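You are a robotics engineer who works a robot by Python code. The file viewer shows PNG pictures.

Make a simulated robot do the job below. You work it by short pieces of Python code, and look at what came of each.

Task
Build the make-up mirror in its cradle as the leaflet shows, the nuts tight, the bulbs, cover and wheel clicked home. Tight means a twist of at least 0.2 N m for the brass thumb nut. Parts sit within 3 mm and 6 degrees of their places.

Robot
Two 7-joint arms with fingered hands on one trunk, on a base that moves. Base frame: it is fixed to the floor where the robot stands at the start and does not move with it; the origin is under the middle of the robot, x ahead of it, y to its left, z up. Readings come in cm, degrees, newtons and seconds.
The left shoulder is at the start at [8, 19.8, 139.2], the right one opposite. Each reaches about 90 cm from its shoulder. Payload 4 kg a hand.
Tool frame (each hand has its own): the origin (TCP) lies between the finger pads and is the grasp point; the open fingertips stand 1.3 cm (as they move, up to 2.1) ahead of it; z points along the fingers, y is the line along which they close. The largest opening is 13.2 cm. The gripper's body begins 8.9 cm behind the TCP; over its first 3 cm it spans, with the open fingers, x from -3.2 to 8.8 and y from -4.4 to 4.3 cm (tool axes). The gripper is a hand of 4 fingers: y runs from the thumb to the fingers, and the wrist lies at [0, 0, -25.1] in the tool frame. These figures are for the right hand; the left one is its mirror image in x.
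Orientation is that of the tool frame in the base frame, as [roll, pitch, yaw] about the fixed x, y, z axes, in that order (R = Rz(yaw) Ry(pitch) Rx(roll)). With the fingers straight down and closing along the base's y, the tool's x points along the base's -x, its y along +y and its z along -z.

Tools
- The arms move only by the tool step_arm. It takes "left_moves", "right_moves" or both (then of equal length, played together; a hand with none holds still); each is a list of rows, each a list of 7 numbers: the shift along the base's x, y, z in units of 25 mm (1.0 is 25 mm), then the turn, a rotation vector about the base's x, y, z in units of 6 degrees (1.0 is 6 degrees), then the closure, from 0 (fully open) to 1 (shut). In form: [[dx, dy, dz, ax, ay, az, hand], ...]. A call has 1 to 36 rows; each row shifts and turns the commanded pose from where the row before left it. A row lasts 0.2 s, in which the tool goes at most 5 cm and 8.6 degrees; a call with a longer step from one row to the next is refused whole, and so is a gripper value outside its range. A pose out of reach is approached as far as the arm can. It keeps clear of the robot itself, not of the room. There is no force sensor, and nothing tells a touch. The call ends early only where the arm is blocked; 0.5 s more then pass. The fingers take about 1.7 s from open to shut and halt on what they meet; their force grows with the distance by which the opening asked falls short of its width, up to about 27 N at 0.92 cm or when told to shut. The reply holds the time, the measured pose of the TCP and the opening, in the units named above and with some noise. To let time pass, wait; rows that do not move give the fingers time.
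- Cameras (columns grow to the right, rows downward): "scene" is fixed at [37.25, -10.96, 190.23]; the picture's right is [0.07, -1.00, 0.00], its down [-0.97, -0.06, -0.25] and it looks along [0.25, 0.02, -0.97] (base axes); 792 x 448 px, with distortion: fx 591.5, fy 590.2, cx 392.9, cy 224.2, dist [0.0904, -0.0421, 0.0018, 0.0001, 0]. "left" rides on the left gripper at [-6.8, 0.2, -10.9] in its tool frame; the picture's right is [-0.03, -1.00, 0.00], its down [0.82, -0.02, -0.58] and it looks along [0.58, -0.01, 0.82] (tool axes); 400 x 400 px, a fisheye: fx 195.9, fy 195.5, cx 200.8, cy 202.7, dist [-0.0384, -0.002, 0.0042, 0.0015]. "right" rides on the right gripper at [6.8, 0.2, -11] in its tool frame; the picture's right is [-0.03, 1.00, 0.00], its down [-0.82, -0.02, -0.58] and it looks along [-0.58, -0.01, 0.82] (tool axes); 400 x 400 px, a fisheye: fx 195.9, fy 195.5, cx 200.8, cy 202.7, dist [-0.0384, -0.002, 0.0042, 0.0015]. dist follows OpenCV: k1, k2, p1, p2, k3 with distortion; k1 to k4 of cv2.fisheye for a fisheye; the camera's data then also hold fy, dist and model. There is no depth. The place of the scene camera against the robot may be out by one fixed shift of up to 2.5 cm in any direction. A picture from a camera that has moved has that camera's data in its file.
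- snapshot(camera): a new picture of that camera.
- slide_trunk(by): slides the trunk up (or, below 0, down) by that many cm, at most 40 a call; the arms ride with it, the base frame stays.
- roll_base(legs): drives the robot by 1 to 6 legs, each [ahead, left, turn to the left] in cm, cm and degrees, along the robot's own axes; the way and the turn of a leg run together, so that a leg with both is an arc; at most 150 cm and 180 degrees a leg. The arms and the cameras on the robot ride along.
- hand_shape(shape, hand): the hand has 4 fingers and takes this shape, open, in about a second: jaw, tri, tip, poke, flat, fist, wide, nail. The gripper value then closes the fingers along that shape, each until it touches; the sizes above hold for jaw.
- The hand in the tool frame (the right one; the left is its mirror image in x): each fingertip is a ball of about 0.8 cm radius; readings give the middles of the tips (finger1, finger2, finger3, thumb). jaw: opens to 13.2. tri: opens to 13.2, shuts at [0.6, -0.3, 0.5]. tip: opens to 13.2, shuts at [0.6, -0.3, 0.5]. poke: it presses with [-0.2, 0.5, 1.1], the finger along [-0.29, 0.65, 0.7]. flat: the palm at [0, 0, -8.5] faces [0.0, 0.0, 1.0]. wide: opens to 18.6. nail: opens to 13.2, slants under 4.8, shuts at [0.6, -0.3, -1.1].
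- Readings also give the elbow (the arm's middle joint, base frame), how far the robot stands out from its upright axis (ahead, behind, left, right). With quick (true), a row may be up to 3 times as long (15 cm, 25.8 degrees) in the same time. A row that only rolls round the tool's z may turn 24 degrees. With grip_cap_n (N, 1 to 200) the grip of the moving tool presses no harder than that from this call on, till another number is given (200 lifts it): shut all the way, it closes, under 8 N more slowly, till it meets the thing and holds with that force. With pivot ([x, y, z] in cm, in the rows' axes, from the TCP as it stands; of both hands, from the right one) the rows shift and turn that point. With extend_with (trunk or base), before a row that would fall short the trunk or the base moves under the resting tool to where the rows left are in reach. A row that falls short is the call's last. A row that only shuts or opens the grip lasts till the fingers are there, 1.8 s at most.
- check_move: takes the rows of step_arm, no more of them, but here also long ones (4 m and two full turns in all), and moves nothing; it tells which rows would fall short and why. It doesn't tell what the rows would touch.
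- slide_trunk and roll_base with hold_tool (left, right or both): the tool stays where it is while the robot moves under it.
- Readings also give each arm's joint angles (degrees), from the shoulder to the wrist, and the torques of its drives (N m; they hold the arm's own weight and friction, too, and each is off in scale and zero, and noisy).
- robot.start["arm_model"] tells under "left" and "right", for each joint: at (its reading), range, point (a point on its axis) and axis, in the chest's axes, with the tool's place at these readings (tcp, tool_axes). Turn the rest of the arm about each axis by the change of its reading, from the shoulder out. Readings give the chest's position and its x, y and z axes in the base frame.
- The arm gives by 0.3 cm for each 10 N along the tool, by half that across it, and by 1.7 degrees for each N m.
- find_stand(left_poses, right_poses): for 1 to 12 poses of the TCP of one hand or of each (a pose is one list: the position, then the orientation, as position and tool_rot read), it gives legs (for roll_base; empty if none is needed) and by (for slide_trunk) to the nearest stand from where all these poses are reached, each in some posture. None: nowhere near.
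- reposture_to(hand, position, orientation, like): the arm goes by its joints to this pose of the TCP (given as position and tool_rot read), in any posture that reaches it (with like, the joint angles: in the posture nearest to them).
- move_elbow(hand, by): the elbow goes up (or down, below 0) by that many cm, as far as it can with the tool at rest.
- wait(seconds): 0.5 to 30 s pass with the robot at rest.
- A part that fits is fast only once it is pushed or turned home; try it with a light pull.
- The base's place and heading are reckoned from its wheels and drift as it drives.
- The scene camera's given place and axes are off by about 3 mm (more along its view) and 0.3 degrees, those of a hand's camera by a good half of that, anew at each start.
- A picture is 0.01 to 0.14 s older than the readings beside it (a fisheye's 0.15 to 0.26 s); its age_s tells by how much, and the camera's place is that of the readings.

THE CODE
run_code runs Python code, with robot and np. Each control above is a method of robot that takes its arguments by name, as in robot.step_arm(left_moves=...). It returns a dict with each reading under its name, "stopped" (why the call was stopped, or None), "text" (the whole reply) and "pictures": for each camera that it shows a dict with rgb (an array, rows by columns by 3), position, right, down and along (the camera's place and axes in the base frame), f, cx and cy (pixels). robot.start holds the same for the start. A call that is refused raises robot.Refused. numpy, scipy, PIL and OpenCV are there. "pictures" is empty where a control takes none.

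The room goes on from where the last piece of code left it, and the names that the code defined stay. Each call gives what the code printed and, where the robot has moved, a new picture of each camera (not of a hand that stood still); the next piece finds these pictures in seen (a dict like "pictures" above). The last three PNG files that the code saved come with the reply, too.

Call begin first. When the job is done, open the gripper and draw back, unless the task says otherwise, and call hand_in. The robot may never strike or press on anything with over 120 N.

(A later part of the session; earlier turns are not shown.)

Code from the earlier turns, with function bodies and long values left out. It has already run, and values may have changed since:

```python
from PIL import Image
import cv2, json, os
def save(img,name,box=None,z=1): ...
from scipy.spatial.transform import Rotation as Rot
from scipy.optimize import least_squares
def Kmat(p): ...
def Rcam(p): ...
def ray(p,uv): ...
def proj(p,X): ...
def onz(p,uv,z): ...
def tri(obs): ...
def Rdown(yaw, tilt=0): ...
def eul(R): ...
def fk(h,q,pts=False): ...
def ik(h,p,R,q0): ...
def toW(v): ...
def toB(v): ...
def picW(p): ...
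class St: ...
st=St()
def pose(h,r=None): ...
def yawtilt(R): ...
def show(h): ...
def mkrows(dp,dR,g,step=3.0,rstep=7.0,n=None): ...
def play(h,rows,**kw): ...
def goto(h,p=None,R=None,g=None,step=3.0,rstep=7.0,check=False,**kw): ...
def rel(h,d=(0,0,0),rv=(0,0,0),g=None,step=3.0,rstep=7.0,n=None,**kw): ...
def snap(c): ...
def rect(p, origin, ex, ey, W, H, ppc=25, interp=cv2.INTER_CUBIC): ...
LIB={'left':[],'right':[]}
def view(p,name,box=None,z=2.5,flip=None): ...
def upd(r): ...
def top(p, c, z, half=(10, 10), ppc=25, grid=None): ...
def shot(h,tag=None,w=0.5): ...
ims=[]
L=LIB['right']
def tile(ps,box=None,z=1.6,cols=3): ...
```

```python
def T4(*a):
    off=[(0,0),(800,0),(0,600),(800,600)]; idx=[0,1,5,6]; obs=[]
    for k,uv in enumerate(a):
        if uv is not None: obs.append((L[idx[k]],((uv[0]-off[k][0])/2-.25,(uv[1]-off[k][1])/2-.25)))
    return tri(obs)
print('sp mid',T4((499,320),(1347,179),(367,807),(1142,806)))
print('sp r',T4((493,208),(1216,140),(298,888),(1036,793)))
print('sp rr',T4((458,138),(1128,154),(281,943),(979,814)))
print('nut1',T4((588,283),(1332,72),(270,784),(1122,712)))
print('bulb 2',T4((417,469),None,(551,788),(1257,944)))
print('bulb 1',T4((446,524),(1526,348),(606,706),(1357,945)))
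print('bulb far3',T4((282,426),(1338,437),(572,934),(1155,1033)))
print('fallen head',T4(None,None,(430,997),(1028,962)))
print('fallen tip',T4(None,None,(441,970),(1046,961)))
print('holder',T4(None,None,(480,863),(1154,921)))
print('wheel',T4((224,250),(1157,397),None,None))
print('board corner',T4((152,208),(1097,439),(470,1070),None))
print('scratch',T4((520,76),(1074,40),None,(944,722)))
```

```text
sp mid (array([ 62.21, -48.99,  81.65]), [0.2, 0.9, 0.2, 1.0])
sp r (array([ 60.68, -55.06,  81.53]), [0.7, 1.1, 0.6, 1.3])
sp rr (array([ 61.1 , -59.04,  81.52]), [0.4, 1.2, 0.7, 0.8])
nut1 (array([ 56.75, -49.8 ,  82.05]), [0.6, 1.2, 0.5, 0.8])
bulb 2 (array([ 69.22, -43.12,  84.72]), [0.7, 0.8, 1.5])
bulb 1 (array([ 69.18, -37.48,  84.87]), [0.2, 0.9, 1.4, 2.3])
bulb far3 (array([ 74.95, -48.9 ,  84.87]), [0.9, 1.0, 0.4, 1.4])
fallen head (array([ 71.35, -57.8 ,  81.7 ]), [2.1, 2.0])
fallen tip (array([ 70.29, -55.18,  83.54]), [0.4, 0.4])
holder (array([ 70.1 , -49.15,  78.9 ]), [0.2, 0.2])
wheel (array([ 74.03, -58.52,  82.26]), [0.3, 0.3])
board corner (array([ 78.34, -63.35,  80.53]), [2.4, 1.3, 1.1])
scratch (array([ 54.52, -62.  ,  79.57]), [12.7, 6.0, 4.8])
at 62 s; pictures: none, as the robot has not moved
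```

```python
from scipy.ndimage import map_coordinates, gaussian_filter
CORR={'left':np.zeros(7),'right':np.zeros(7)}
def cc(p,c=None):
    if p.get('corrected'): return p
    c=CORR[p['hand']] if c is None else c
    R=Rcam(p); q=dict(p); q['position']=p['position']+R@c[:3]
    R2=R@Rot.from_rotvec(np.radians(c[3:6])).as_matrix()
    q['right'],q['down'],q['along']=R2.T; q['f']=p['f']*(1+c[6]/100); q['fy']=p['fy']*(1+c[6]/100); q['corrected']=True
    return q
def fimg(p):
    if 'F' not in p: p['F']=gaussian_filter(p['rgb'].astype(np.float32),(0.5,0.5,0))
    return p['F']
def esearch(p,pc,X,T,rng=2.0):
    a=proj(pc,X); b=proj(pc,X+0.01*T); t=b-a; t/=np.linalg.norm(t,axis=1)[:,None]+1e-12
    n=np.stack([-t[:,1],t[:,0]],1); ss=np.arange(-rng-.75,rng+.76,.25)
    pts=a[:,None,:]+ss[None,:,None]*n[:,None,:]; F=fimg(p)
    prof=np.stack([map_coordinates(F[...,k],[pts[...,1],pts[...,0]],order=1,mode='nearest') for k in range(3)],-1)
    g=np.linalg.norm(prof[:,4:]-prof[:,:-4],axis=2); s2=ss[2:-2]
    ismax=np.zeros_like(g,bool); ismax[:,1:-1]=(g[:,1:-1]>=g[:,:-2])&(g[:,1:-1]>=g[:,2:])
    sc=np.where(ismax,g*np.exp(-.5*(s2/rng)**2),0); i=np.clip(sc.argmax(1),1,g.shape[1]-2); k=np.arange(len(i))
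    gm=g[k,i]; den=g[k,i-1]-2*gm+g[k,i+1]; off=np.where(den<-1e-6,.5*(g[k,i-1]-g[k,i+1])/np.minimum(den,-1e-6),0)
    d=s2[i]+np.clip(off,-1,1)*.25
    w=np.clip(gm/20,0,1)*(sc.max(1)>0)*(gm>4)
    inside=(a[:,0]>3)&(a[:,0]<396)&(a[:,1]>3)&(a[:,1]<396)&(np.hypot(a[:,0]-200,a[:,1]-202)<205)
    return a+d[:,None]*n,n,w*inside
def circ(c,r,n=32,ax=None):
    a=np.arange(n)*2*np.pi/n
    if ax is None: e1,e2=np.array([1.,0,0]),np.array([0,1.,0])
    else:
        ax=ax/np.linalg.norm(ax); e1=np.cross(ax,[0.3,0.5,0.81] if abs(ax[2])>.9 else [0,0,1.]); e1/=np.linalg.norm(e1); e2=np.cross(ax,e1)
    N=np.cos(a)[:,None]*e1+np.sin(a)[:,None]*e2; T=-np.sin(a)[:,None]*e1+np.cos(a)[:,None]*e2
    return np.array(c,float)+r*N,T,N
def seg(a,b,n=10,m=0.08):
    a=np.array(a,float); b=np.array(b,float); t=np.linspace(m,1-m,n)[:,None]
    return a+t*(b-a),np.tile((b-a)/np.linalg.norm(b-a),(n,1)),np.ones(n,bool)
def cat(*L_): return tuple(np.concatenate([l[k] for l in L_]) for k in range(3))
def e_circ(c,r,n=24,ax=None):
    X,T,N=circ(c,r,n,ax); return X,T,np.ones(n,bool)
def e_cyl(cam,ctop,r,h,rh=None,ax=None,bottom=True,nearrim=False):
    A=np.array([0,0,1.]) if ax is None else ax/np.linalg.norm(ax); ctop=np.array(ctop,float)
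    X,T,N=circ(ctop,r,32,ax); v=cam-X; v/=np.linalg.norm(v,axis=1)[:,None]; f=(N*v).sum(1)
    out=[(X,T,(f<0.02)|(nearrim&(f>0.25)))]
    if bottom: out.append((X-A*h,T,f>0.02))
    if rh: out.append(e_circ(ctop,rh,16,ax))
    return cat(*out)
def e_sph(cam,c,r,n=40):
    d=np.array(c)-cam; D=np.linalg.norm(d); a=d/D
    X,T,N=circ(np.array(c)-a*r*r/D,r*np.sqrt(1-r*r/D/D),n,a); return X,T,np.ones(n,bool)
def efit(views,model,x0,prior=None,rngs=(3,2,1.5,1.2,1.2),corr=None,fs=0.3,quiet=False):
    # model(x,k,pc)->(X,T,vis); corr: function x->camera correction
    x=np.array(x0,float); x0=x.copy()
    for rng in rngs:
        C=[]
        for k,p in enumerate(views):
            pc=cc(p,corr(x) if corr else None); X,T,vis=model(x,k,pc); q,n,w=esearch(p,pc,X,T,rng); w=w*vis
            if p.get('occ') is not None:
                uv=np.clip(proj(pc,X).round().astype(int),0,399); w=w*~p['occ'][uv[:,1],uv[:,0]]
            C.append((q,n,w))
        def f(x):
            o=[]
            for k,p in enumerate(views):
                pc=cc(p,corr(x) if corr else None); X,_,_=model(x,k,pc); q,n,w=C[k]
                o.append(((proj(pc,X)-q)*n).sum(1)*w)
            if prior is not None: o.append((x-x0)/np.array(prior,float)*0.3)
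            return np.concatenate(o)
        r=least_squares(f,x,loss='soft_l1' if rng>1.6 else 'cauchy',f_scale=fs,max_nfev=12); x=r.x
    W=np.concatenate([c[2] for c in C]); res=r.fun[:len(W)][W>0.3]
    st.sd=np.sqrt(np.diag(np.linalg.pinv(r.jac.T@r.jac)))*0.3
    if not quiet: print('fit n',len(res),'med|r| %.2f'%np.median(np.abs(res)))
    return x
def overlay(p,XTV,z=8,pad=10,box=None,c=None):
    pc=cc(p,c); X,T,vis=XTV; uv=proj(pc,X)
    if box is None:
        m=(uv.min(0)+uv.max(0))/2; hs=int((uv.max(0)-uv.min(0)).max()/2+pad); box=(int(m[0])-hs,int(m[1])-hs,int(m[0])+hs,int(m[1])+hs)
    im=Image.fromarray(p['rgb']).crop(box); 
    if z>50: z=z/im.width
    im=np.array(im.resize((int(round(im.width*z)),int(round(im.height*z))),Image.BICUBIC))
    for (a,b),v in zip(uv,vis):
        if v: cv2.circle(im,(int((a+.5-box[0])*z),int((b+.5-box[1])*z)),1,(255,0,0),-1)
    return im
def grid(ims,cols):
    H=max(i.shape[0] for i in ims); W=max(i.shape[1] for i in ims)
    ims=[np.pad(i,((0,H-i.shape[0]),(0,W-i.shape[1]),(0,0))) for i in ims]
    while len(ims)%cols: ims.append(ims[0]*0)
    return np.vstack([np.hstack(ims[i:i+cols]) for i in range(0,len(ims),cols)])
def mcal(x,k,pc):
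    cam=pc['position']; o=[]
    zt,r,h,rh=x[7:11]
    for j in range(3):
        e=e_cyl(cam,[x[11+2*j],x[12+2*j],zt],r,h,rh)
        if j==1 and k>=3: e=(e[0],e[1],e[2]&False) if False else e
        o.append(e)
    o.append(e_cyl(cam,x[17:20],x[20],x[21],x[22]))
    return cat(*o)
x0=np.r_[np.zeros(7),81.5,0.85,1.2,0.35,62.21,-48.99,60.68,-55.06,61.1,-59.04,56.75,-49.8,81.7,1.2,1.0,0.28]
V=[L[i] for i in (0,1,2,3,4,5,6)]
x=efit(V,mcal,x0,prior=[.2,.2,.2,.3,.3,.3,.01]+[5]*16,corr=lambda x:x[:7])
print(x[:7],st.sd[:7]); print(x[7:])
save(grid([overlay(p,e_cyl(cc(p,x[:7])['position'],[x[11+2*j],x[12+2*j],x[7]],*x[8:11]) if j<3 else e_cyl(cc(p,x[:7])['position'],x[17:20],*x[20:23]),z=200,pad=5,c=x[:7]) for j in range(4) for p in V],7),'a.png')
```

```text
fit n 1308 med|r| 0.29
[ 0.35 -0.23  0.52  0.51 -0.4  -0.88  0.  ] [0.02 0.11 0.15 0.06 0.05 0.04 0.01]
[ 81.13   0.89   0.92   0.35  62.12 -49.    60.65 -55.1   61.12 -59.05  56.54 -49.84  81.31   1.22   1.04   0.31]
at 62 s; pictures: a.png
```

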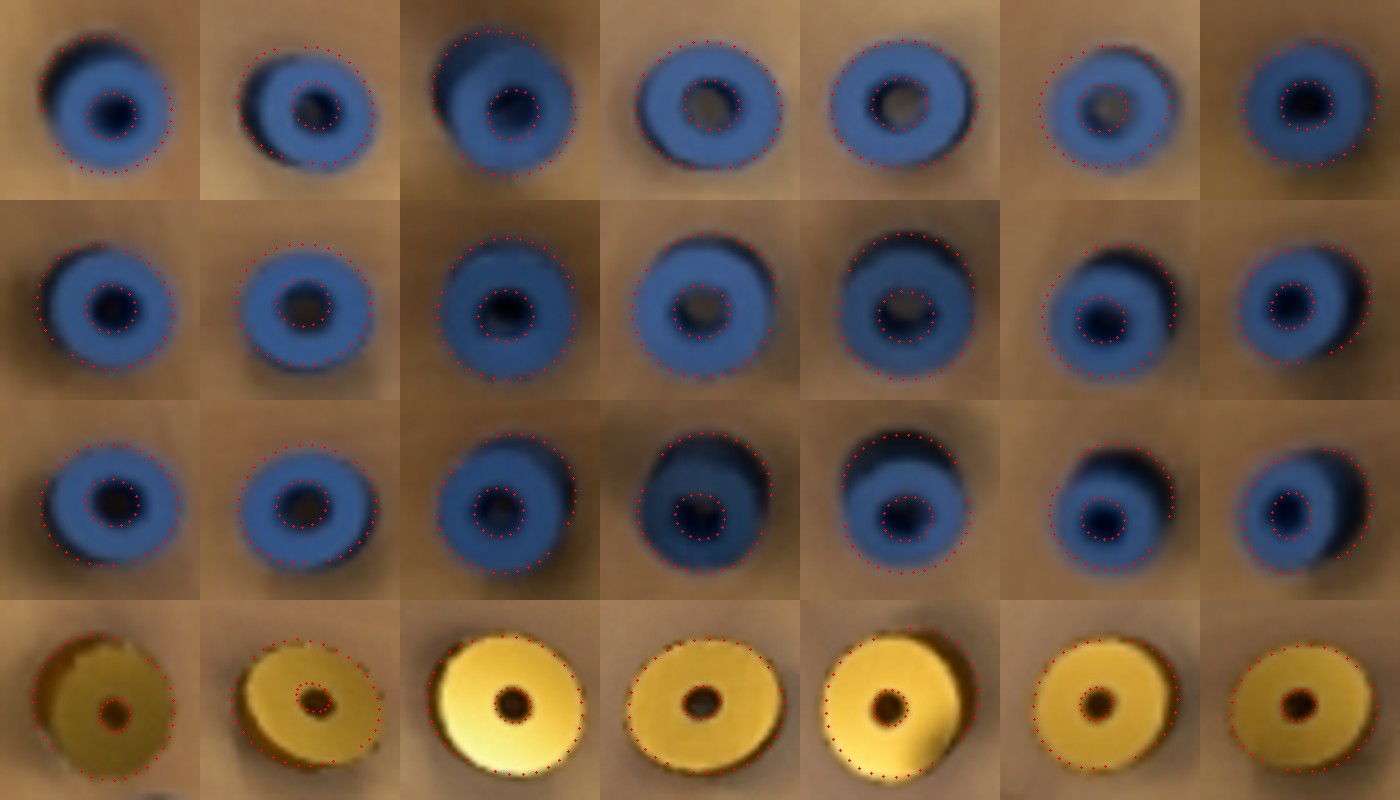

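```python
XC=x.copy()
HV=[]
for yaw,pp in((0,(66,-18,92)),(0,(76,-18,91)),(-70,(72,-20,91)),(-70,(62,-20,91)),(0,(62,-18,91)),(70,(64,-16,91)),(70,(74,-16,91))):
    goto('right',pp,Rdown(yaw),rstep=8); HV.append(shot('right','house')); show('right')
save(tile(HV[:4],z=2,cols=2),'a.png'); save(tile(HV[4:],z=2,cols=2),'b.png')
```

```text
right p [ 66.01 -18.2   91.96] yaw,tilt,roll [-0.1 -0.4  0.2] w 13.16 q [-38.3, -15.0, 37.5, 90.3, 120.1, 148.3, 67.7] t 65.3
right p [ 76.04 -18.12  90.91] yaw,tilt,roll [-0.1  0.1 -0. ] w 13.16 q [-30.5, 3.5, 28.8, 76.0, 127.2, 138.4, 67.3] t 67.2
right p [ 71.98 -19.82  91.04] yaw,tilt,roll [-69.9   0.2  -0.2] w 13.16 q [-31.5, -0.8, 22.7, 90.4, 120.3, 147.2, 131.1] t 69.9
right p [ 61.85 -19.9   90.83] yaw,tilt,roll [-69.8  -0.3   0.2] w 13.16 q [-40.9, -16.4, 23.9, 106.7, 117.5, 150.9, 137.6] t 72.3
right p [ 62.12 -17.88  91.14] yaw,tilt,roll [ 0.   0.2 -0.1] w 13.16 q [-43.4, -19.7, 35.7, 96.4, 120.6, 146.8, 73.6] t 75.1
right p [ 64.1  -16.03  90.8 ] yaw,tilt,roll [69.8  0.1  0.3] w 13.16 q [-43.3, -20.0, 45.5, 83.2, 126.6, 139.6, 9.4] t 78.0
right p [ 74.02 -15.86  91.12] yaw,tilt,roll [69.9 -0.1 -0. ] w 13.16 q [-34.6, -2.7, 40.4, 68.5, 129.8, 134.7, 3.9] t 79.8
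at 80 s; pictures: scene, right, a.png, b.png
```

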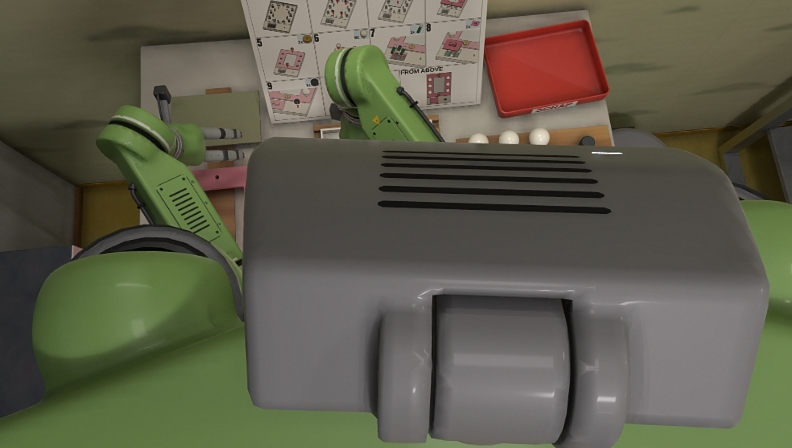

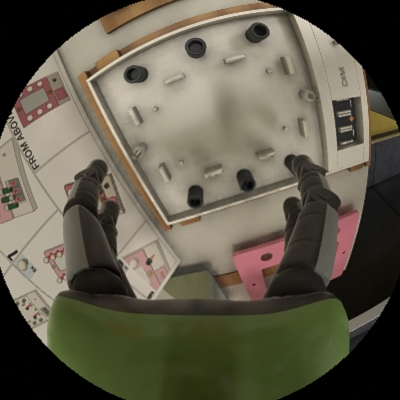

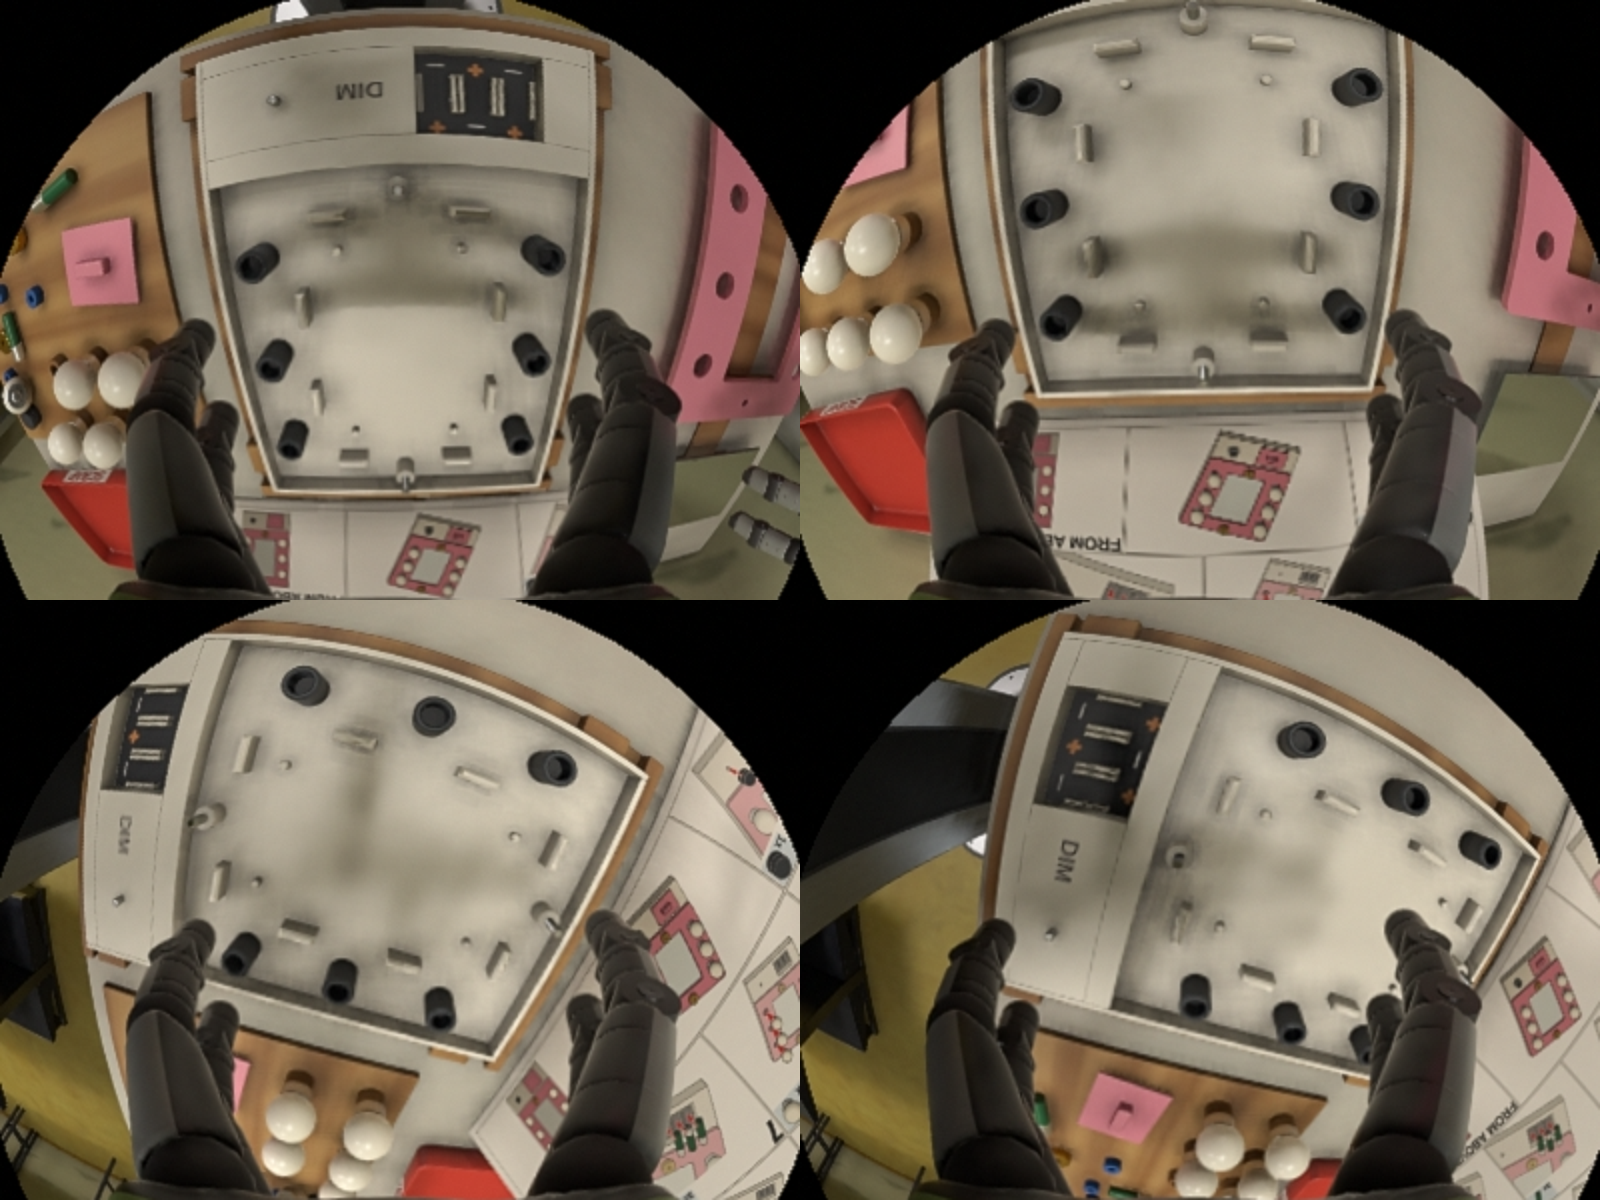

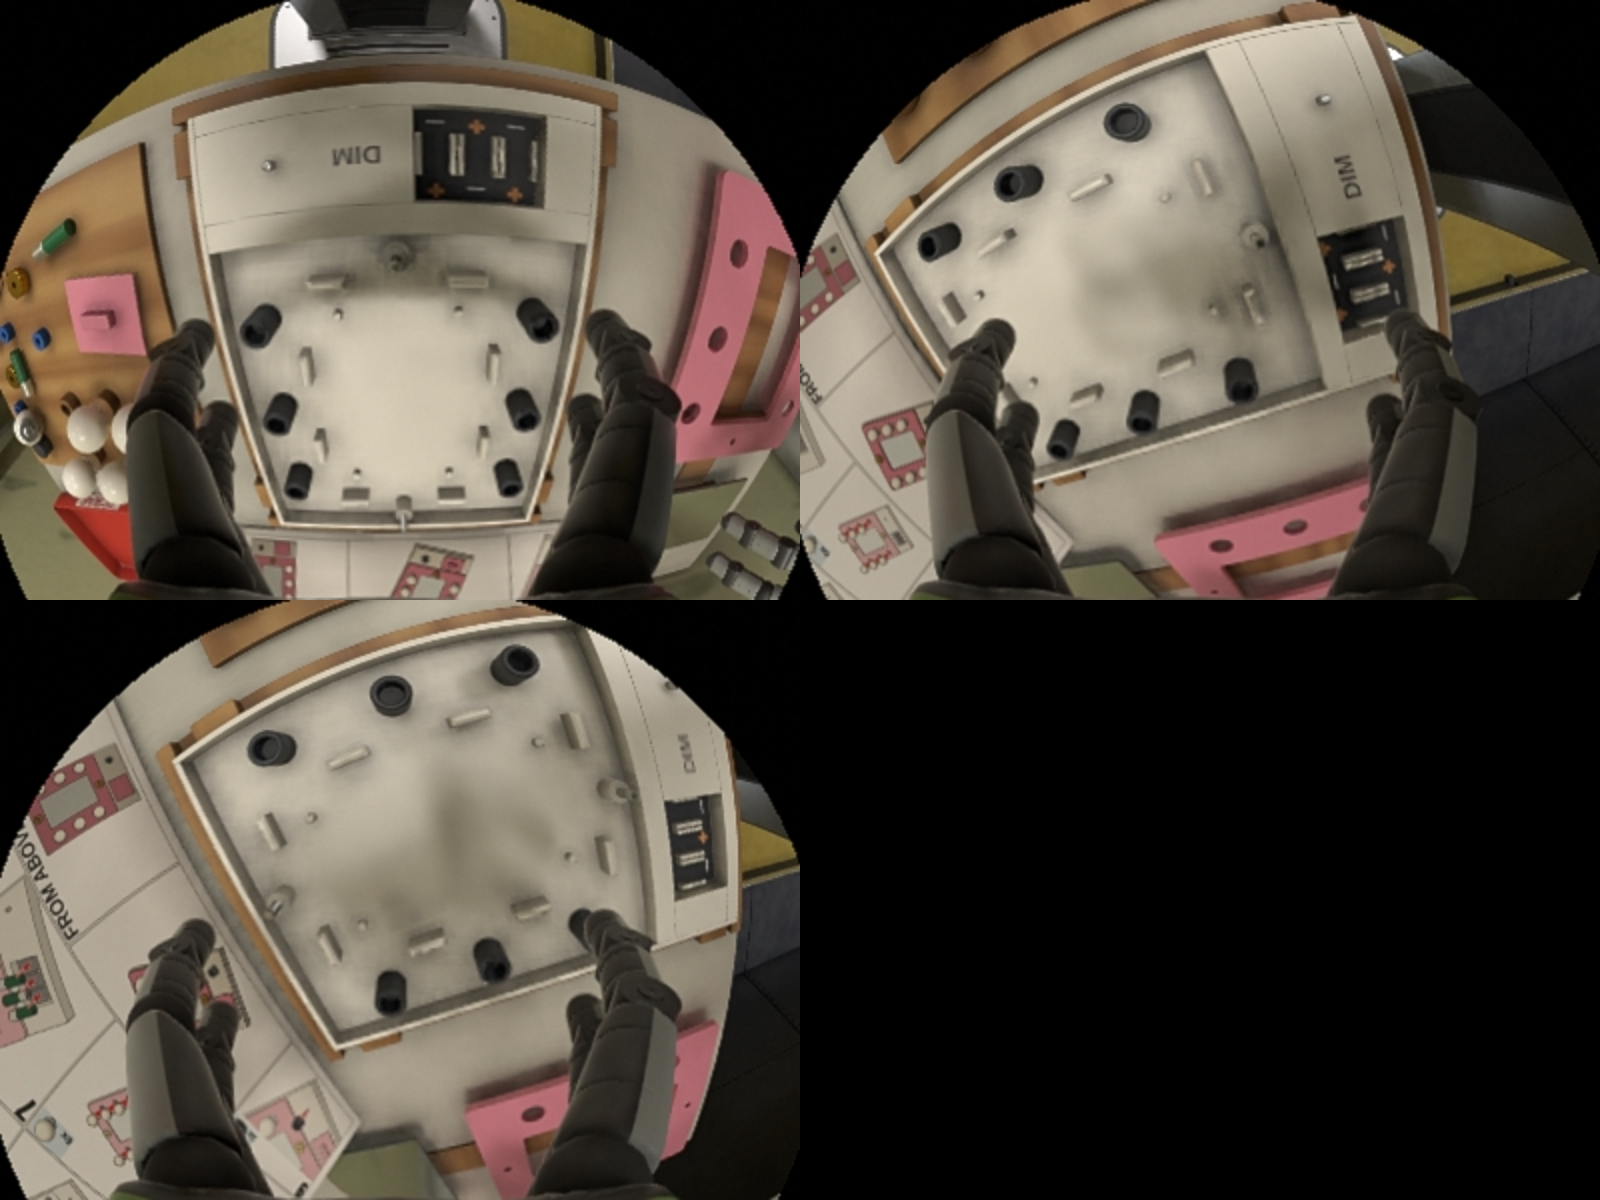

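```python
OFF=[(0,0),(800,0),(0,600),(800,600),(0,0),(800,0),(0,600)]
def TH(**k):
    return tri([(cc(HV[int(n[1:])]),((uv[0]-OFF[int(n[1:])][0])/2-.25,(uv[1]-OFF[int(n[1:])][1])/2-.25)) for n,uv in k.items()])
print('sock nearR',TH(v0=(251,266),v1=(1026,95),v4=(256,331),v5=(1127,119),v6=(519,662),v2=(236,962)))
print('sock nearL',TH(v0=(549,260),v1=(1364,86),v4=(545,327),v2=(301,684),v3=(1303,738)))
print('sock farR',TH(v0=(289,447),v1=(1056,325),v4=(295,489),v5=(932,246),v6=(264,747)))
print('sock farL',TH(v0=(520,443),v1=(1351,319),v4=(512,485),v2=(560,768),v6=(390,1003)))
print('pin nearR',TH(v0=(338,250),v1=(1126,84),v4=(338,315),v5=(1164,197),v6=(538,742),v2=(257,882)))
print('pin farL',TH(v0=(454,429),v1=(1264,303),v4=(449,473),v2=(514,836),v6=(362,925)))
print('rim farR',TH(v0=(273,489),v1=(1038,394),v4=(280,527),v5=(876,254),v6=(175,762),v2=(494,1062)))
print('rim farL',TH(v0=(543,486),v1=(1372,390),v4=(531,522),v2=(647,774),v3=(1539,853),v6=(340,1049)))
print('nearR corner',TH(v0=(196,63),v4=(188,119),v5=(1357,16)))
print('nearL corner',TH(v0=(594,49),v4=(601,106),v3=(1065,632)))
print('deck edge R',TH(v0=(210,188),v4=(211,254),v5=(1207,52)))
print('bay a',TH(v0=(414,47),v4=(412,107),v5=(1404,217)))
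print('bay b',TH(v0=(415,134),v4=(415,201),v5=(1324,236)))
print('bay c',TH(v0=(543,143),v4=(545,208),v3=(1164,703)))
print('plus mid',TH(v0=(476,70),v4=(477,127),v3=(1074,746),v5=(1389,267),v2=(133,736)))
print('shaft top',TH(v0=(272,98),v4=(267,165),v5=(1325,99),v3=(1049,935)))
print('stud far top',TH(v0=(406,488),v1=(1204,379),v4=(404,528),v2=(556,926)))
print('stud near top',TH(v0=(398,183),v1=(1192,6),v4=(398,264),v2=(194,823),v5=(1263,241),v6=(632,796)))
save(np.vstack([top(cc(HV[4]),(56.5,-17.5),83,(6,13),50,1),top(cc(HV[1]),(76.5,-17.5),80.5,(6,13),50,1)]),'a.png')
```

```text
sock nearR (array([ 63.7 , -26.35,  82.51]), [1.1, 2.4, 0.8, 1.6, 1.9, 1.1])
sock nearL (array([ 63.7 , -10.02,  82.6 ]), [0.4, 1.7, 1.8, 2.0, 2.5])
sock farR (array([ 77.08, -26.44,  82.2 ]), [1.5, 1.2, 0.6, 2.4, 1.0])
sock farL (array([77.06, -9.9 , 82.27]), [0.6, 1.1, 0.7, 1.7, 1.3])
pin nearR (array([ 63.76, -21.7 ,  80.7 ]), [1.3, 1.0, 0.4, 1.1, 1.2, 1.5])
pin farL (array([ 76.85, -14.64,  80.72]), [0.5, 0.8, 0.3, 1.8, 1.5])
rim farR (array([ 81.77, -28.83,  82.33]), [2.3, 0.2, 1.1, 1.4, 2.6, 0.6])
rim farL (array([81.99, -7.22, 82.02]), [1.2, 1.8, 1.0, 1.1, 1.7, 0.4])
nearR corner (array([ 50.57, -28.75,  82.37]), [0.8, 0.4, 0.5])
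nearL corner (array([50.67, -7.58, 82.77]), [1.1, 0.5, 0.7])
deck edge R (array([ 58.74, -28.23,  82.44]), [1.3, 0.4, 1.2])
bay a (array([ 52.07, -17.13,  82.72]), [0.8, 0.1, 0.7])
bay b (array([ 57.01, -17.19,  82.82]), [1.3, 1.1, 0.7])
bay c (array([ 56.98, -10.69,  82.89]), [1.5, 0.6, 1.6])
plus mid (array([ 52.78, -13.79,  80.78]), [0.6, 0.5, 1.2, 1.0, 0.8])
shaft top (array([ 54.35, -24.15,  82.87]), [1.3, 0.5, 1.7, 1.1])
stud far top (array([ 80.31, -18.18,  83.25]), [0.9, 1.3, 0.8, 1.7])
stud near top (array([ 60.06, -18.11,  83.15]), [3.1, 1.8, 1.5, 2.4, 1.7, 1.8])
at 80 s; pictures: a.png
```

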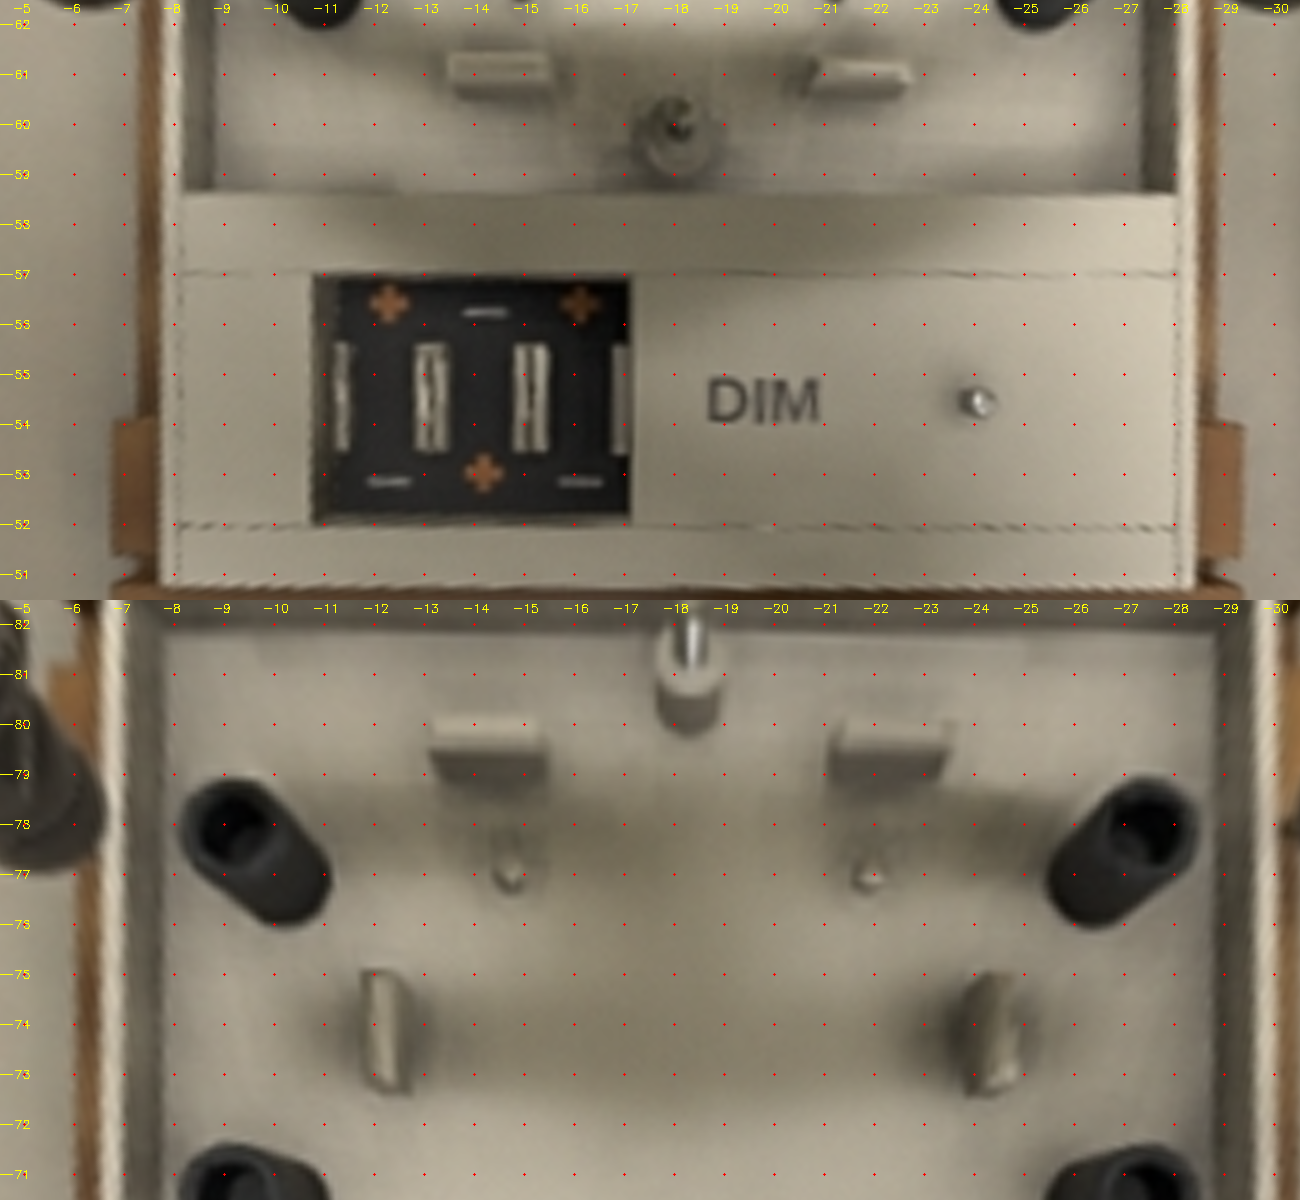

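```python
import time
def polymask(*polys):
    m=np.zeros((400,400),np.uint8)
    for pl in polys: cv2.fillPoly(m,[np.array(pl,np.int32)],1)
    return cv2.dilate(m,np.ones((5,5),np.uint8))>0
OCC_OPEN=polymask([(108,158),(95,157),(64,200),(62,260),(68,292),(50,300),(50,400),(350,400),(350,300),(330,292),(340,260),(340,195),(305,153),(290,157),(292,195),(282,200),(283,250),(268,297),(135,297),(118,250),(120,200),(104,198)])
for p in HV+L: p['occ']=OCC_OPEN
HN=['u0','v0','phi','px','sy','sr','srh','zs','zf','xf','xn','hw','zr','wt','xd','bx0','bx1','by0','by1']
H=dict(zip(HN,[70.38,-18.17,0,6.7,8.2,0.95,0.7,82.4,80.2,11.55,-19.75,10.6,82.5,0.4,-11.65,-18.33,-13.38,1.0,7.45]))
def hw_(H,X):
    X=np.array(X,float); c,s_=np.cos(np.radians(H['phi'])),np.sin(np.radians(H['phi']))
    return np.stack([H['u0']+c*X[...,0]-s_*X[...,1],H['v0']+s_*X[...,0]+c*X[...,1],X[...,2]],-1)
def e_house(H,cam,sock=True,bay=True,inner=True):
    o=[]; z=H['zr']
    def sg(a,b,n): return seg(hw_(H,[a[0],a[1],z]),hw_(H,[b[0],b[1],z]),n,0.04)
    if sock:
        for i in(-1,0,1):
            for j in(-1,1): o.append(e_cyl(cam,hw_(H,[i*H['px'],j*H['sy'],H['zs']]),H['sr'],H['zs']-H['zf']))
    xf,xn,w,t,xd=H['xf'],H['xn'],H['hw'],H['wt'],H['xd']
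    o+=[sg((xf,w),(xf,-w),24),sg((xn,w),(xn,-w),24),sg((xf,w),(xn,w),32),sg((xf,-w),(xn,-w),32)]
    if inner: o+=[sg((xf-t,w-t),(xf-t,-w+t),16),sg((xf-t,w-t),(xd,w-t),16),sg((xf-t,-w+t),(xd,-w+t),16)]
    if bay:
        a,b,c,d=H['bx0'],H['bx1'],H['by0'],H['by1']
        o+=[sg((a,c),(a,d),10),sg((b,c),(b,d),10),sg((a,c),(b,c),8),sg((a,d),(b,d),8)]
    return cat(*o)
def pert(pc,d,piv):
    # move the camera by a world shift d[:3] and turn d[3:] (deg) about piv
    q=dict(pc); R=Rot.from_rotvec(np.radians(d[3:6])).as_matrix()
    q['position']=piv+R@(pc['position']-piv)+d[:3]
    for k in('right','down','along'): q[k]=R@pc[k]
    q['corrected']=True; return q
def efit2(views,model,x0,prior,camfun,rngs=(3,2,1.5,1.2),fs=0.3,quiet=False,xp=None):
    x=np.array(x0,float); xp=x.copy() if xp is None else np.array(xp,float)
    for rng in rngs:
        C=[]
        for k,p in enumerate(views):
            pc=camfun(x,k,p); X,T,vis=model(x,k,pc); q,n,w=esearch(p,pc,X,T,rng); w=w*vis
            if p.get('occ') is not None:
                uv=np.clip(proj(pc,X).round().astype(int),0,399); w=w*~p['occ'][uv[:,1],uv[:,0]]
            C.append((q,n,w))
        def f(x):
            o=[]
            for k,p in enumerate(views):
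                pc=camfun(x,k,p); X,_,_=model(x,k,pc); q,n,w=C[k]
                o.append(((proj(pc,X)-q)*n).sum(1)*w)
            return np.concatenate(o)
        pr=np.array(prior,float)
        r0=f(x); J=np.stack([(f(x+np.eye(len(x))[i]*1e-3)-r0)/1e-3 for i in range(len(x))],1)
        dx=np.zeros(len(x)); sc=max(fs,rng/3)
        for it in range(15):
            r=r0+J@dx; ww=1/(1+(r/sc)**2)
            A=J.T@(J*ww[:,None])/0.3**2+np.diag(1/pr**2); b=-(J.T@(r0*ww))/0.3**2-(x-xp)/pr**2
            dx=np.linalg.solve(A,b)
        x=x+dx
    W=np.concatenate([c[2] for c in C]); res=(r0+J@dx)[W>0.3]
    st.sd=np.sqrt(np.diag(np.linalg.inv(A))); st.med=np.median(np.abs(res)); st.n=len(res)
    if not quiet: print('fit n',len(res),'med|r| %.2f'%st.med)
    return x
nH=len(HN)
def camf(x,k,p): return pert(cc(p,x[:7]),x[7+nH+6*k:13+nH+6*k],p['tool'][0])
t0=time.time()
x0=np.r_[np.zeros(7),[H[k] for k in HN],np.zeros(6*7)]
pri=[.2,.2,.2,.25,.25,.25,.01]+[2]*nH+[.08,.08,.08,.3,.3,.3]*7
x=efit2(HV,lambda x,k,pc:e_house(dict(zip(HN,x[7:7+nH])),pc['position']),x0,pri,camf,rngs=(3,3,2,1.5,1.2,1.2))
print(time.time()-t0); print(x[:7]); print({k:round(v,2) for k,v in zip(HN,x[7:7+nH])}); print(x[7+nH:].reshape(-1,6))
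H1=dict(zip(HN,x[7:7+nH])); XH=x.copy()
save(grid([overlay(camf(x,k,HV[k]),e_house(H1,camf(x,k,HV[k])['position']),z=3,box=(70,0,330,280)) for k in(0,2,4,6)],2),'a.png')
```

```text
fit n 2397 med|r| 0.17
3.2829880714416504
[ 0.14 -0.13 -0.11 -0.09 -0.05  0.11 -0.  ]
{'u0': np.float64(70.25), 'v0': np.float64(-18.08), 'phi': np.float64(-0.28), 'px': np.float64(6.61), 'sy': np.float64(8.21), 'sr': np.float64(0.99), 'srh': np.float64(0.7), 'zs': np.float64(82.52), 'zf': np.float64(80.24), 'xf': np.float64(11.98), 'xn': np.float64(-19.99), 'hw': np.float64(10.99), 'zr': np.float64(81.85), 'wt': np.float64(0.41), 'xd': np.float64(-11.77), 'bx0': np.float64(-18.7), 'bx1': np.float64(-13.32), 'by0': np.float64(0.98), 'by1': np.float64(7.78)}
[[ 0.11  0.02 -0.03  0.04  0.04  0.02]
 [-0.02  0.01 -0.06  0.02 -0.1  -0.09]
 [ 0.02  0.04  0.01  0.13  0.14 -0.13]
 [-0.01  0.   -0.01 -0.06  0.04 -0.01]
 [-0.05 -0.06  0.    0.06 -0.    0.05]
 [-0.01 -0.02  0.05  0.13 -0.04 -0.03]
 [-0.03  0.01  0.03  0.12 -0.06 -0.03]]
at 80 s; pictures: a.png
```

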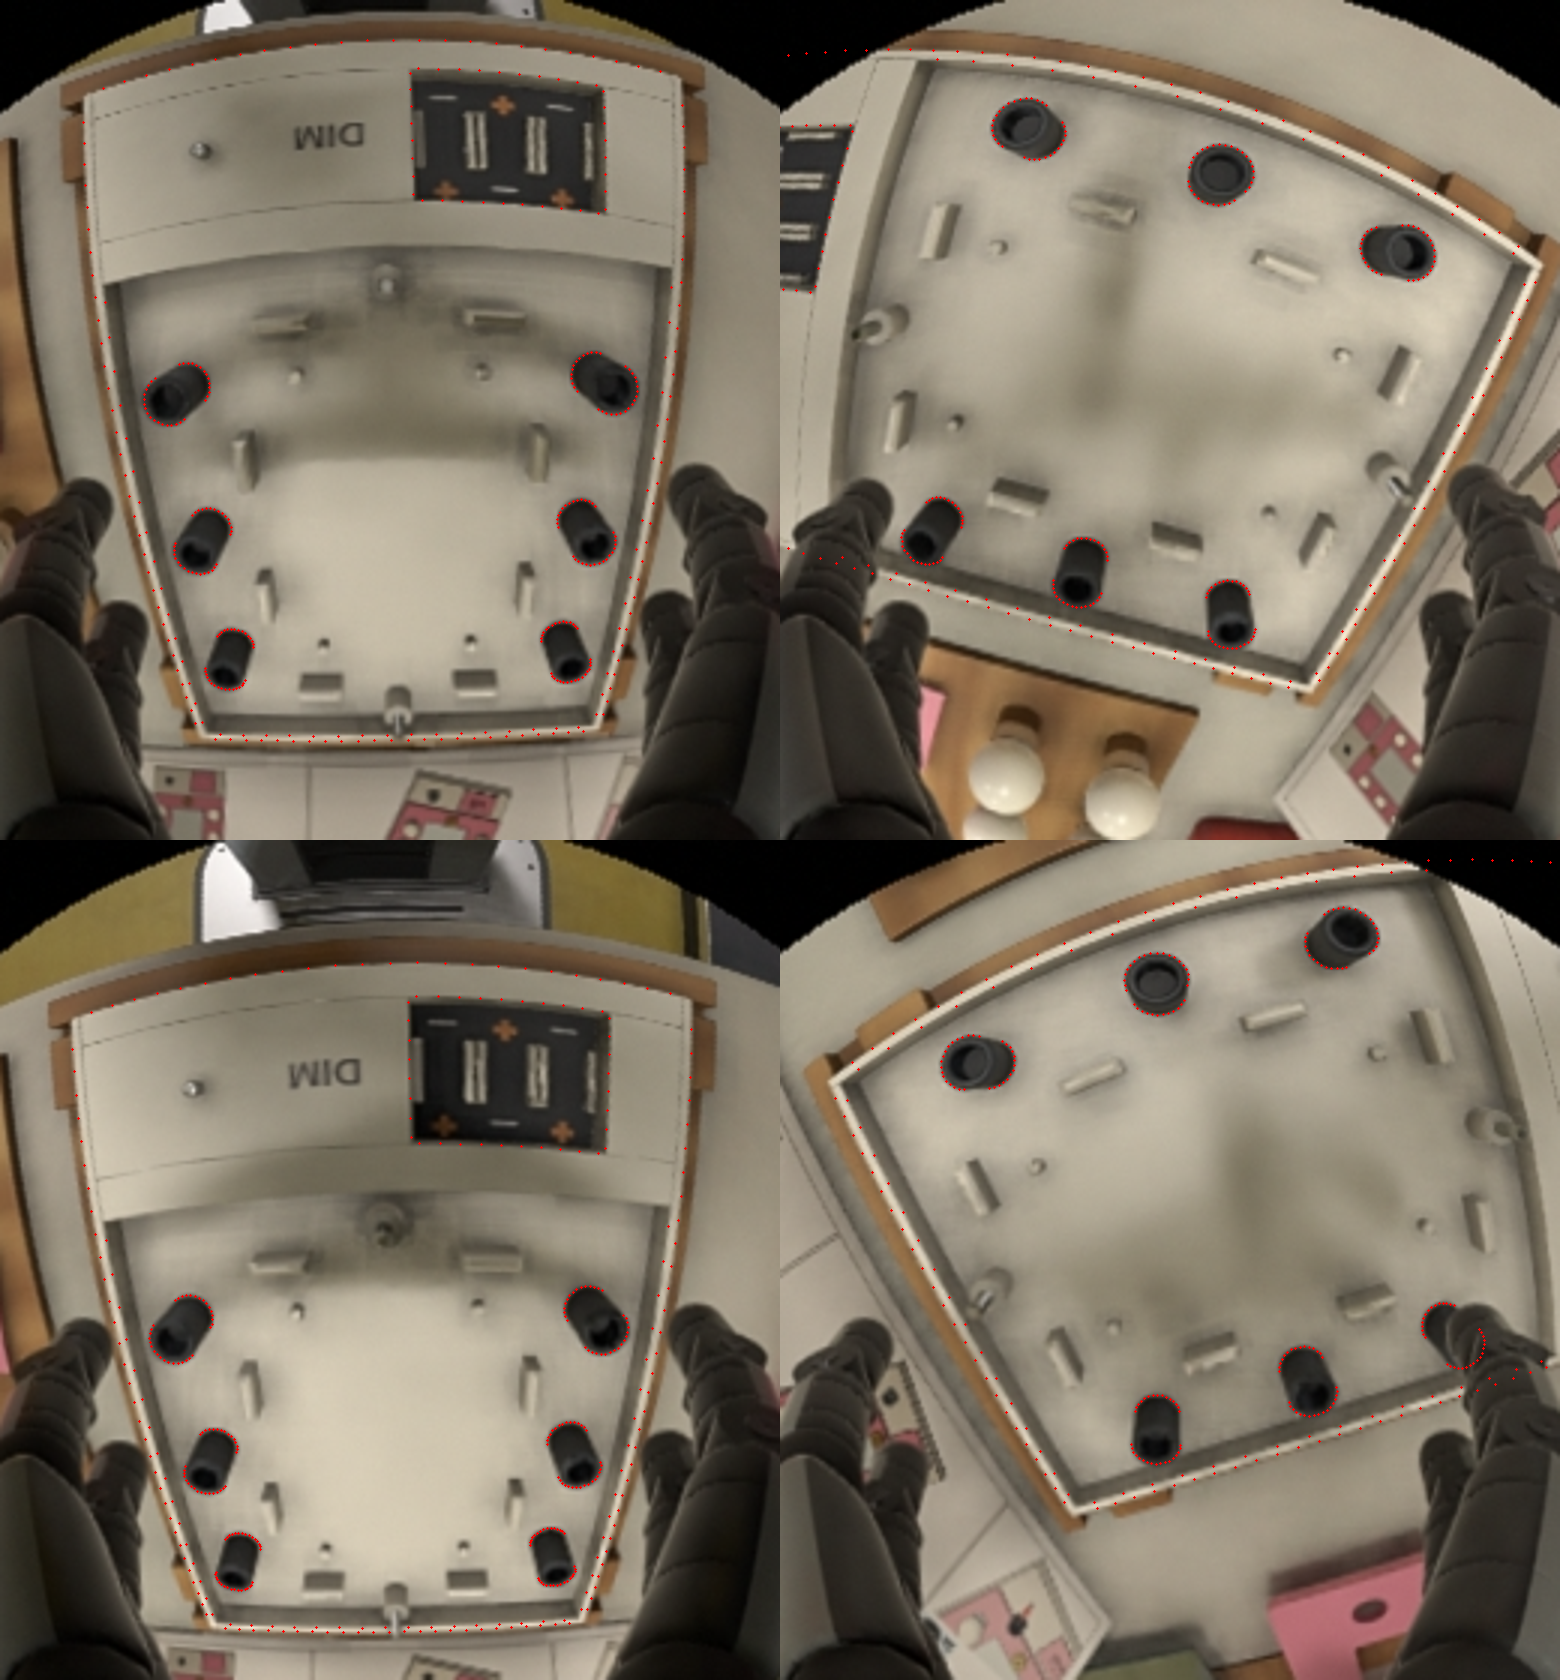

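```python
CORR['right']=XH[:7].copy(); H=H1
HC=[camf(XH,k,HV[k]) for k in range(7)]
def crop_at(pc,X,hs=12,size=200,XTV=None):
    uv=proj(pc,X); box=(int(uv[0])-hs,int(uv[1])-hs,int(uv[0])+hs,int(uv[1])+hs)
    if XTV is None: XTV=(np.array([X],float),None,[True])
    return overlay(pc,XTV,z=size,box=box)
ims=[]
for X in ([-6.6,-3.6,80.24],[6.6,3.6,80.24],[10.2,0,82],[-10.2,0,82],[-16,-6,81.85],[3.3,5.8,80.24]):
    ims+=[crop_at(pc,hw_(H,X),14) for pc in HC]
save(grid(ims,7),'a.png')
```

```text
at 80 s; pictures: a.png
```

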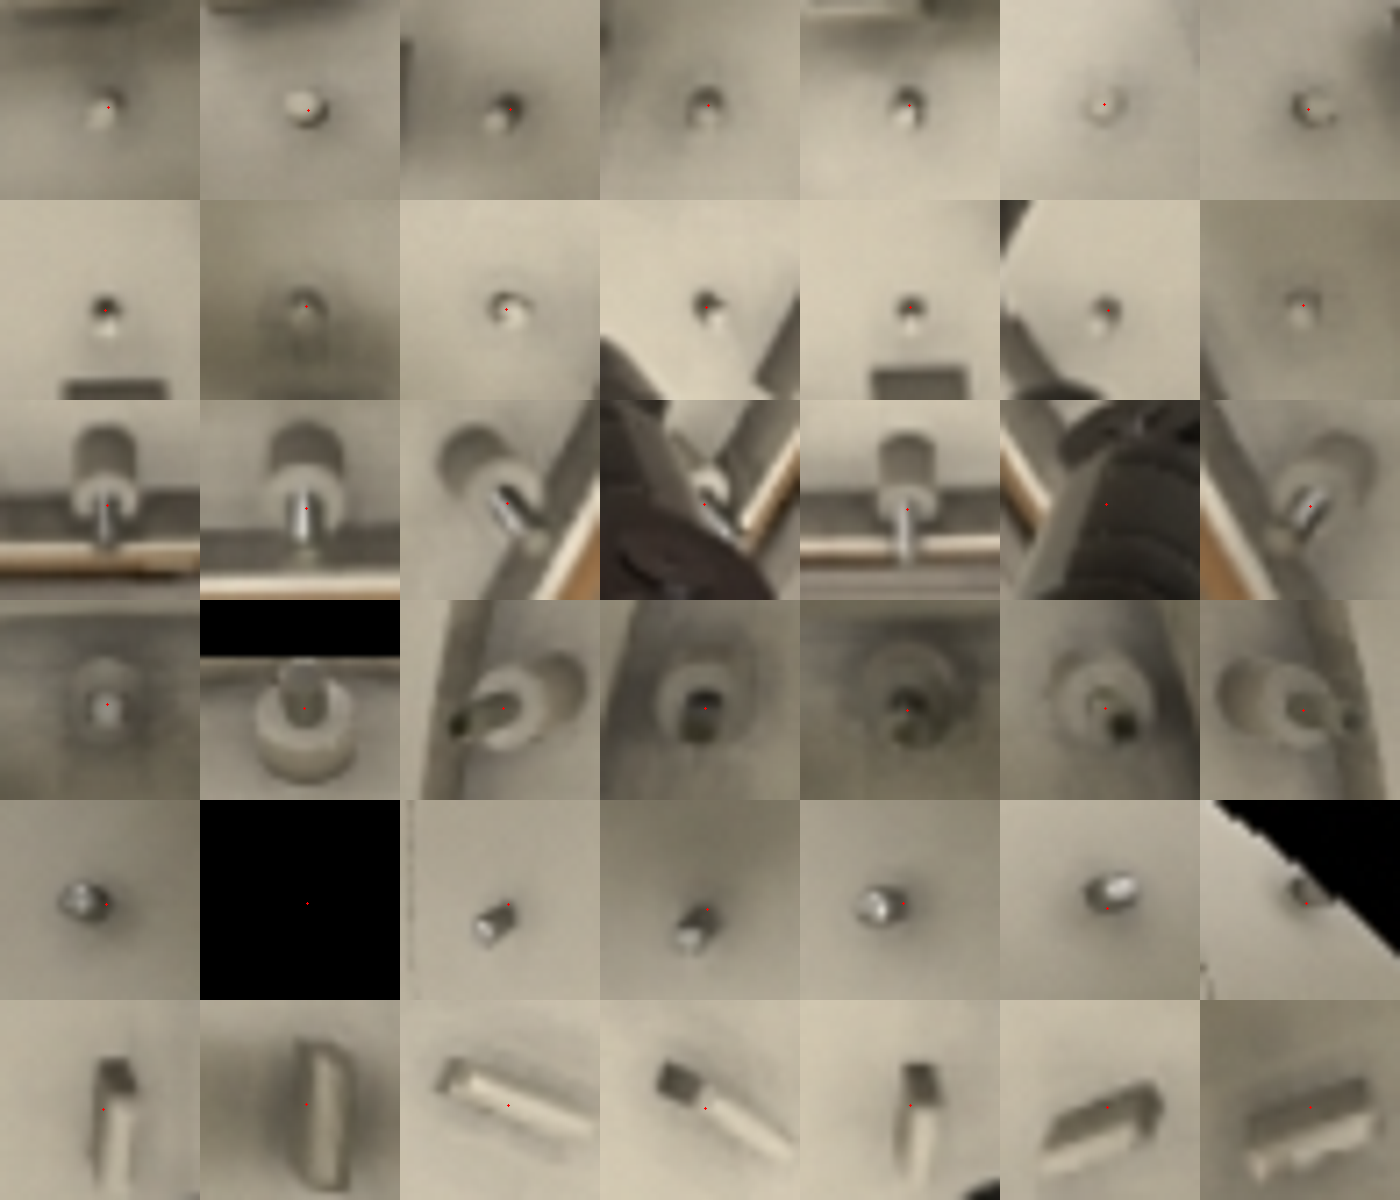

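```python
def fitobj(views,model,x0,prior,sp=0.05,sr=0.12,**kw):
    n=len(x0)
    cf=lambda x,k,p: pert(cc(p),x[n+6*k:n+6+6*k],p['tool'][0])
    x=efit2(views,model,np.r_[x0,np.zeros(6*len(views))],list(prior)+[sp]*3*1+[sr]*3+([sp]*3+[sr]*3)*(len(views)-1),cf,**kw)
    st.cams=[cf(x,k,p) for k,p in enumerate(views)]; st.pert=x[n:].reshape(-1,6)
    return x[:n]
def mb(x,k,pc):
    cam=pc['position']; o=[]
    for j in range(3): o.append(e_cyl(cam,[x[4+2*j],x[5+2*j],x[0]],*x[1:4]))
    o.append(e_cyl(cam,x[10:13],*x[13:16])); return cat(*o)
xb=fitobj(L,mb,XC[7:],[2]*16,sp=0.08,sr=0.2); print(xb); print(st.pert)
LC=st.cams
goto('right',[68,-20,92],Rdown(0),rstep=8)
ims=[]
for sh in('tip','tri','nail'):
    upd(robot.hand_shape(shape=sh,hand='right'))
    for g in(0,0.7,0.87):
        rel('right',g=g); p=shot('right'); print(sh,g,st.r['right_grip_width'],st.r['right_fingertips']); ims.append(p)
    st.grip['right']=0
save(tile(ims,z=1.3,cols=3),'a.png')
```

```text
fit n 1585 med|r| 0.19
[ 81.56   0.89   0.97   0.35  62.13 -48.91  60.57 -55.06  61.   -59.05  56.49 -49.69  81.74   1.23   1.13   0.31]
[[ 0.05  0.03 -0.03 -0.1  -0.2   0.13]
 [-0.07 -0.07 -0.02 -0.14  0.1   0.05]
 [ 0.02  0.06 -0.03 -0.13 -0.01 -0.17]
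 [ 0.   -0.   -0.01 -0.1   0.16  0.04]
 [-0.09 -0.04 -0.01 -0.18 -0.08 -0.1 ]
 [-0.12 -0.04 -0.1   0.08  0.18  0.12]
 [ 0.11  0.04  0.13 -0.    0.08  0.05]
 [ 0.04  0.01  0.03 -0.01  0.06  0.24]
 [ 0.    0.    0.    0.    0.    0.  ]
 [ 0.    0.    0.    0.    0.    0.  ]
 [ 0.05  0.01  0.   -0.01 -0.18  0.09]
 [ 0.02 -0.    0.04 -0.1   0.15  0.09]
 [ 0.    0.    0.    0.    0.    0.  ]
 [ 0.    0.    0.    0.    0.    0.  ]]
tip 0 13.16 [[1.76, 7.4, 0.52], [-1.77, 7.45, 0.55], [-1.84, -7.42, 0.49], [1.79, -7.43, 0.56]]
tip 0.7 3.99 [[1.75, 2.78, 0.53], [-1.75, 2.76, 0.48], [-1.77, -2.7, 0.47], [1.76, -2.76, 0.48]]
tip 0.87 1.79 [[1.83, 1.63, 0.55], [-1.82, 1.61, 0.52], [-1.73, -1.61, 0.44], [1.76, -1.67, 0.47]]
tri 0 13.13 [[1.78, 7.35, 0.5], [-1.84, 7.37, 0.4], [-1.8, -7.41, 0.5], [1.77, -7.4, 0.54]]
tri 0.7 4.03 [[1.82, 2.85, 0.5], [-1.86, 2.68, 0.52], [-1.8, -2.82, 0.52], [1.73, -2.84, 0.42]]
tri 0.87 1.63 [[1.73, 1.62, 0.55], [-1.82, 1.62, 0.5], [-1.79, -1.63, 0.54], [1.85, -1.64, 0.59]]
nail 0 13.13 [[1.77, 7.42, 0.5], [-1.84, 7.38, 0.48], [-1.78, -7.42, 0.49], [1.8, -7.38, 0.45]]
nail 0.7 3.91 [[1.83, 2.76, -1.03], [-1.81, 2.62, -1.08], [-1.81, -2.8, -1.1], [1.77, -2.69, -1.08]]
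nail 0.87 1.68 [[1.83, 1.56, -1.1], [-1.86, 1.68, -1.04], [-1.78, -1.66, -1.14], [1.8, -1.72, -0.95]]
at 102 s; pictures: scene, right, a.png
```

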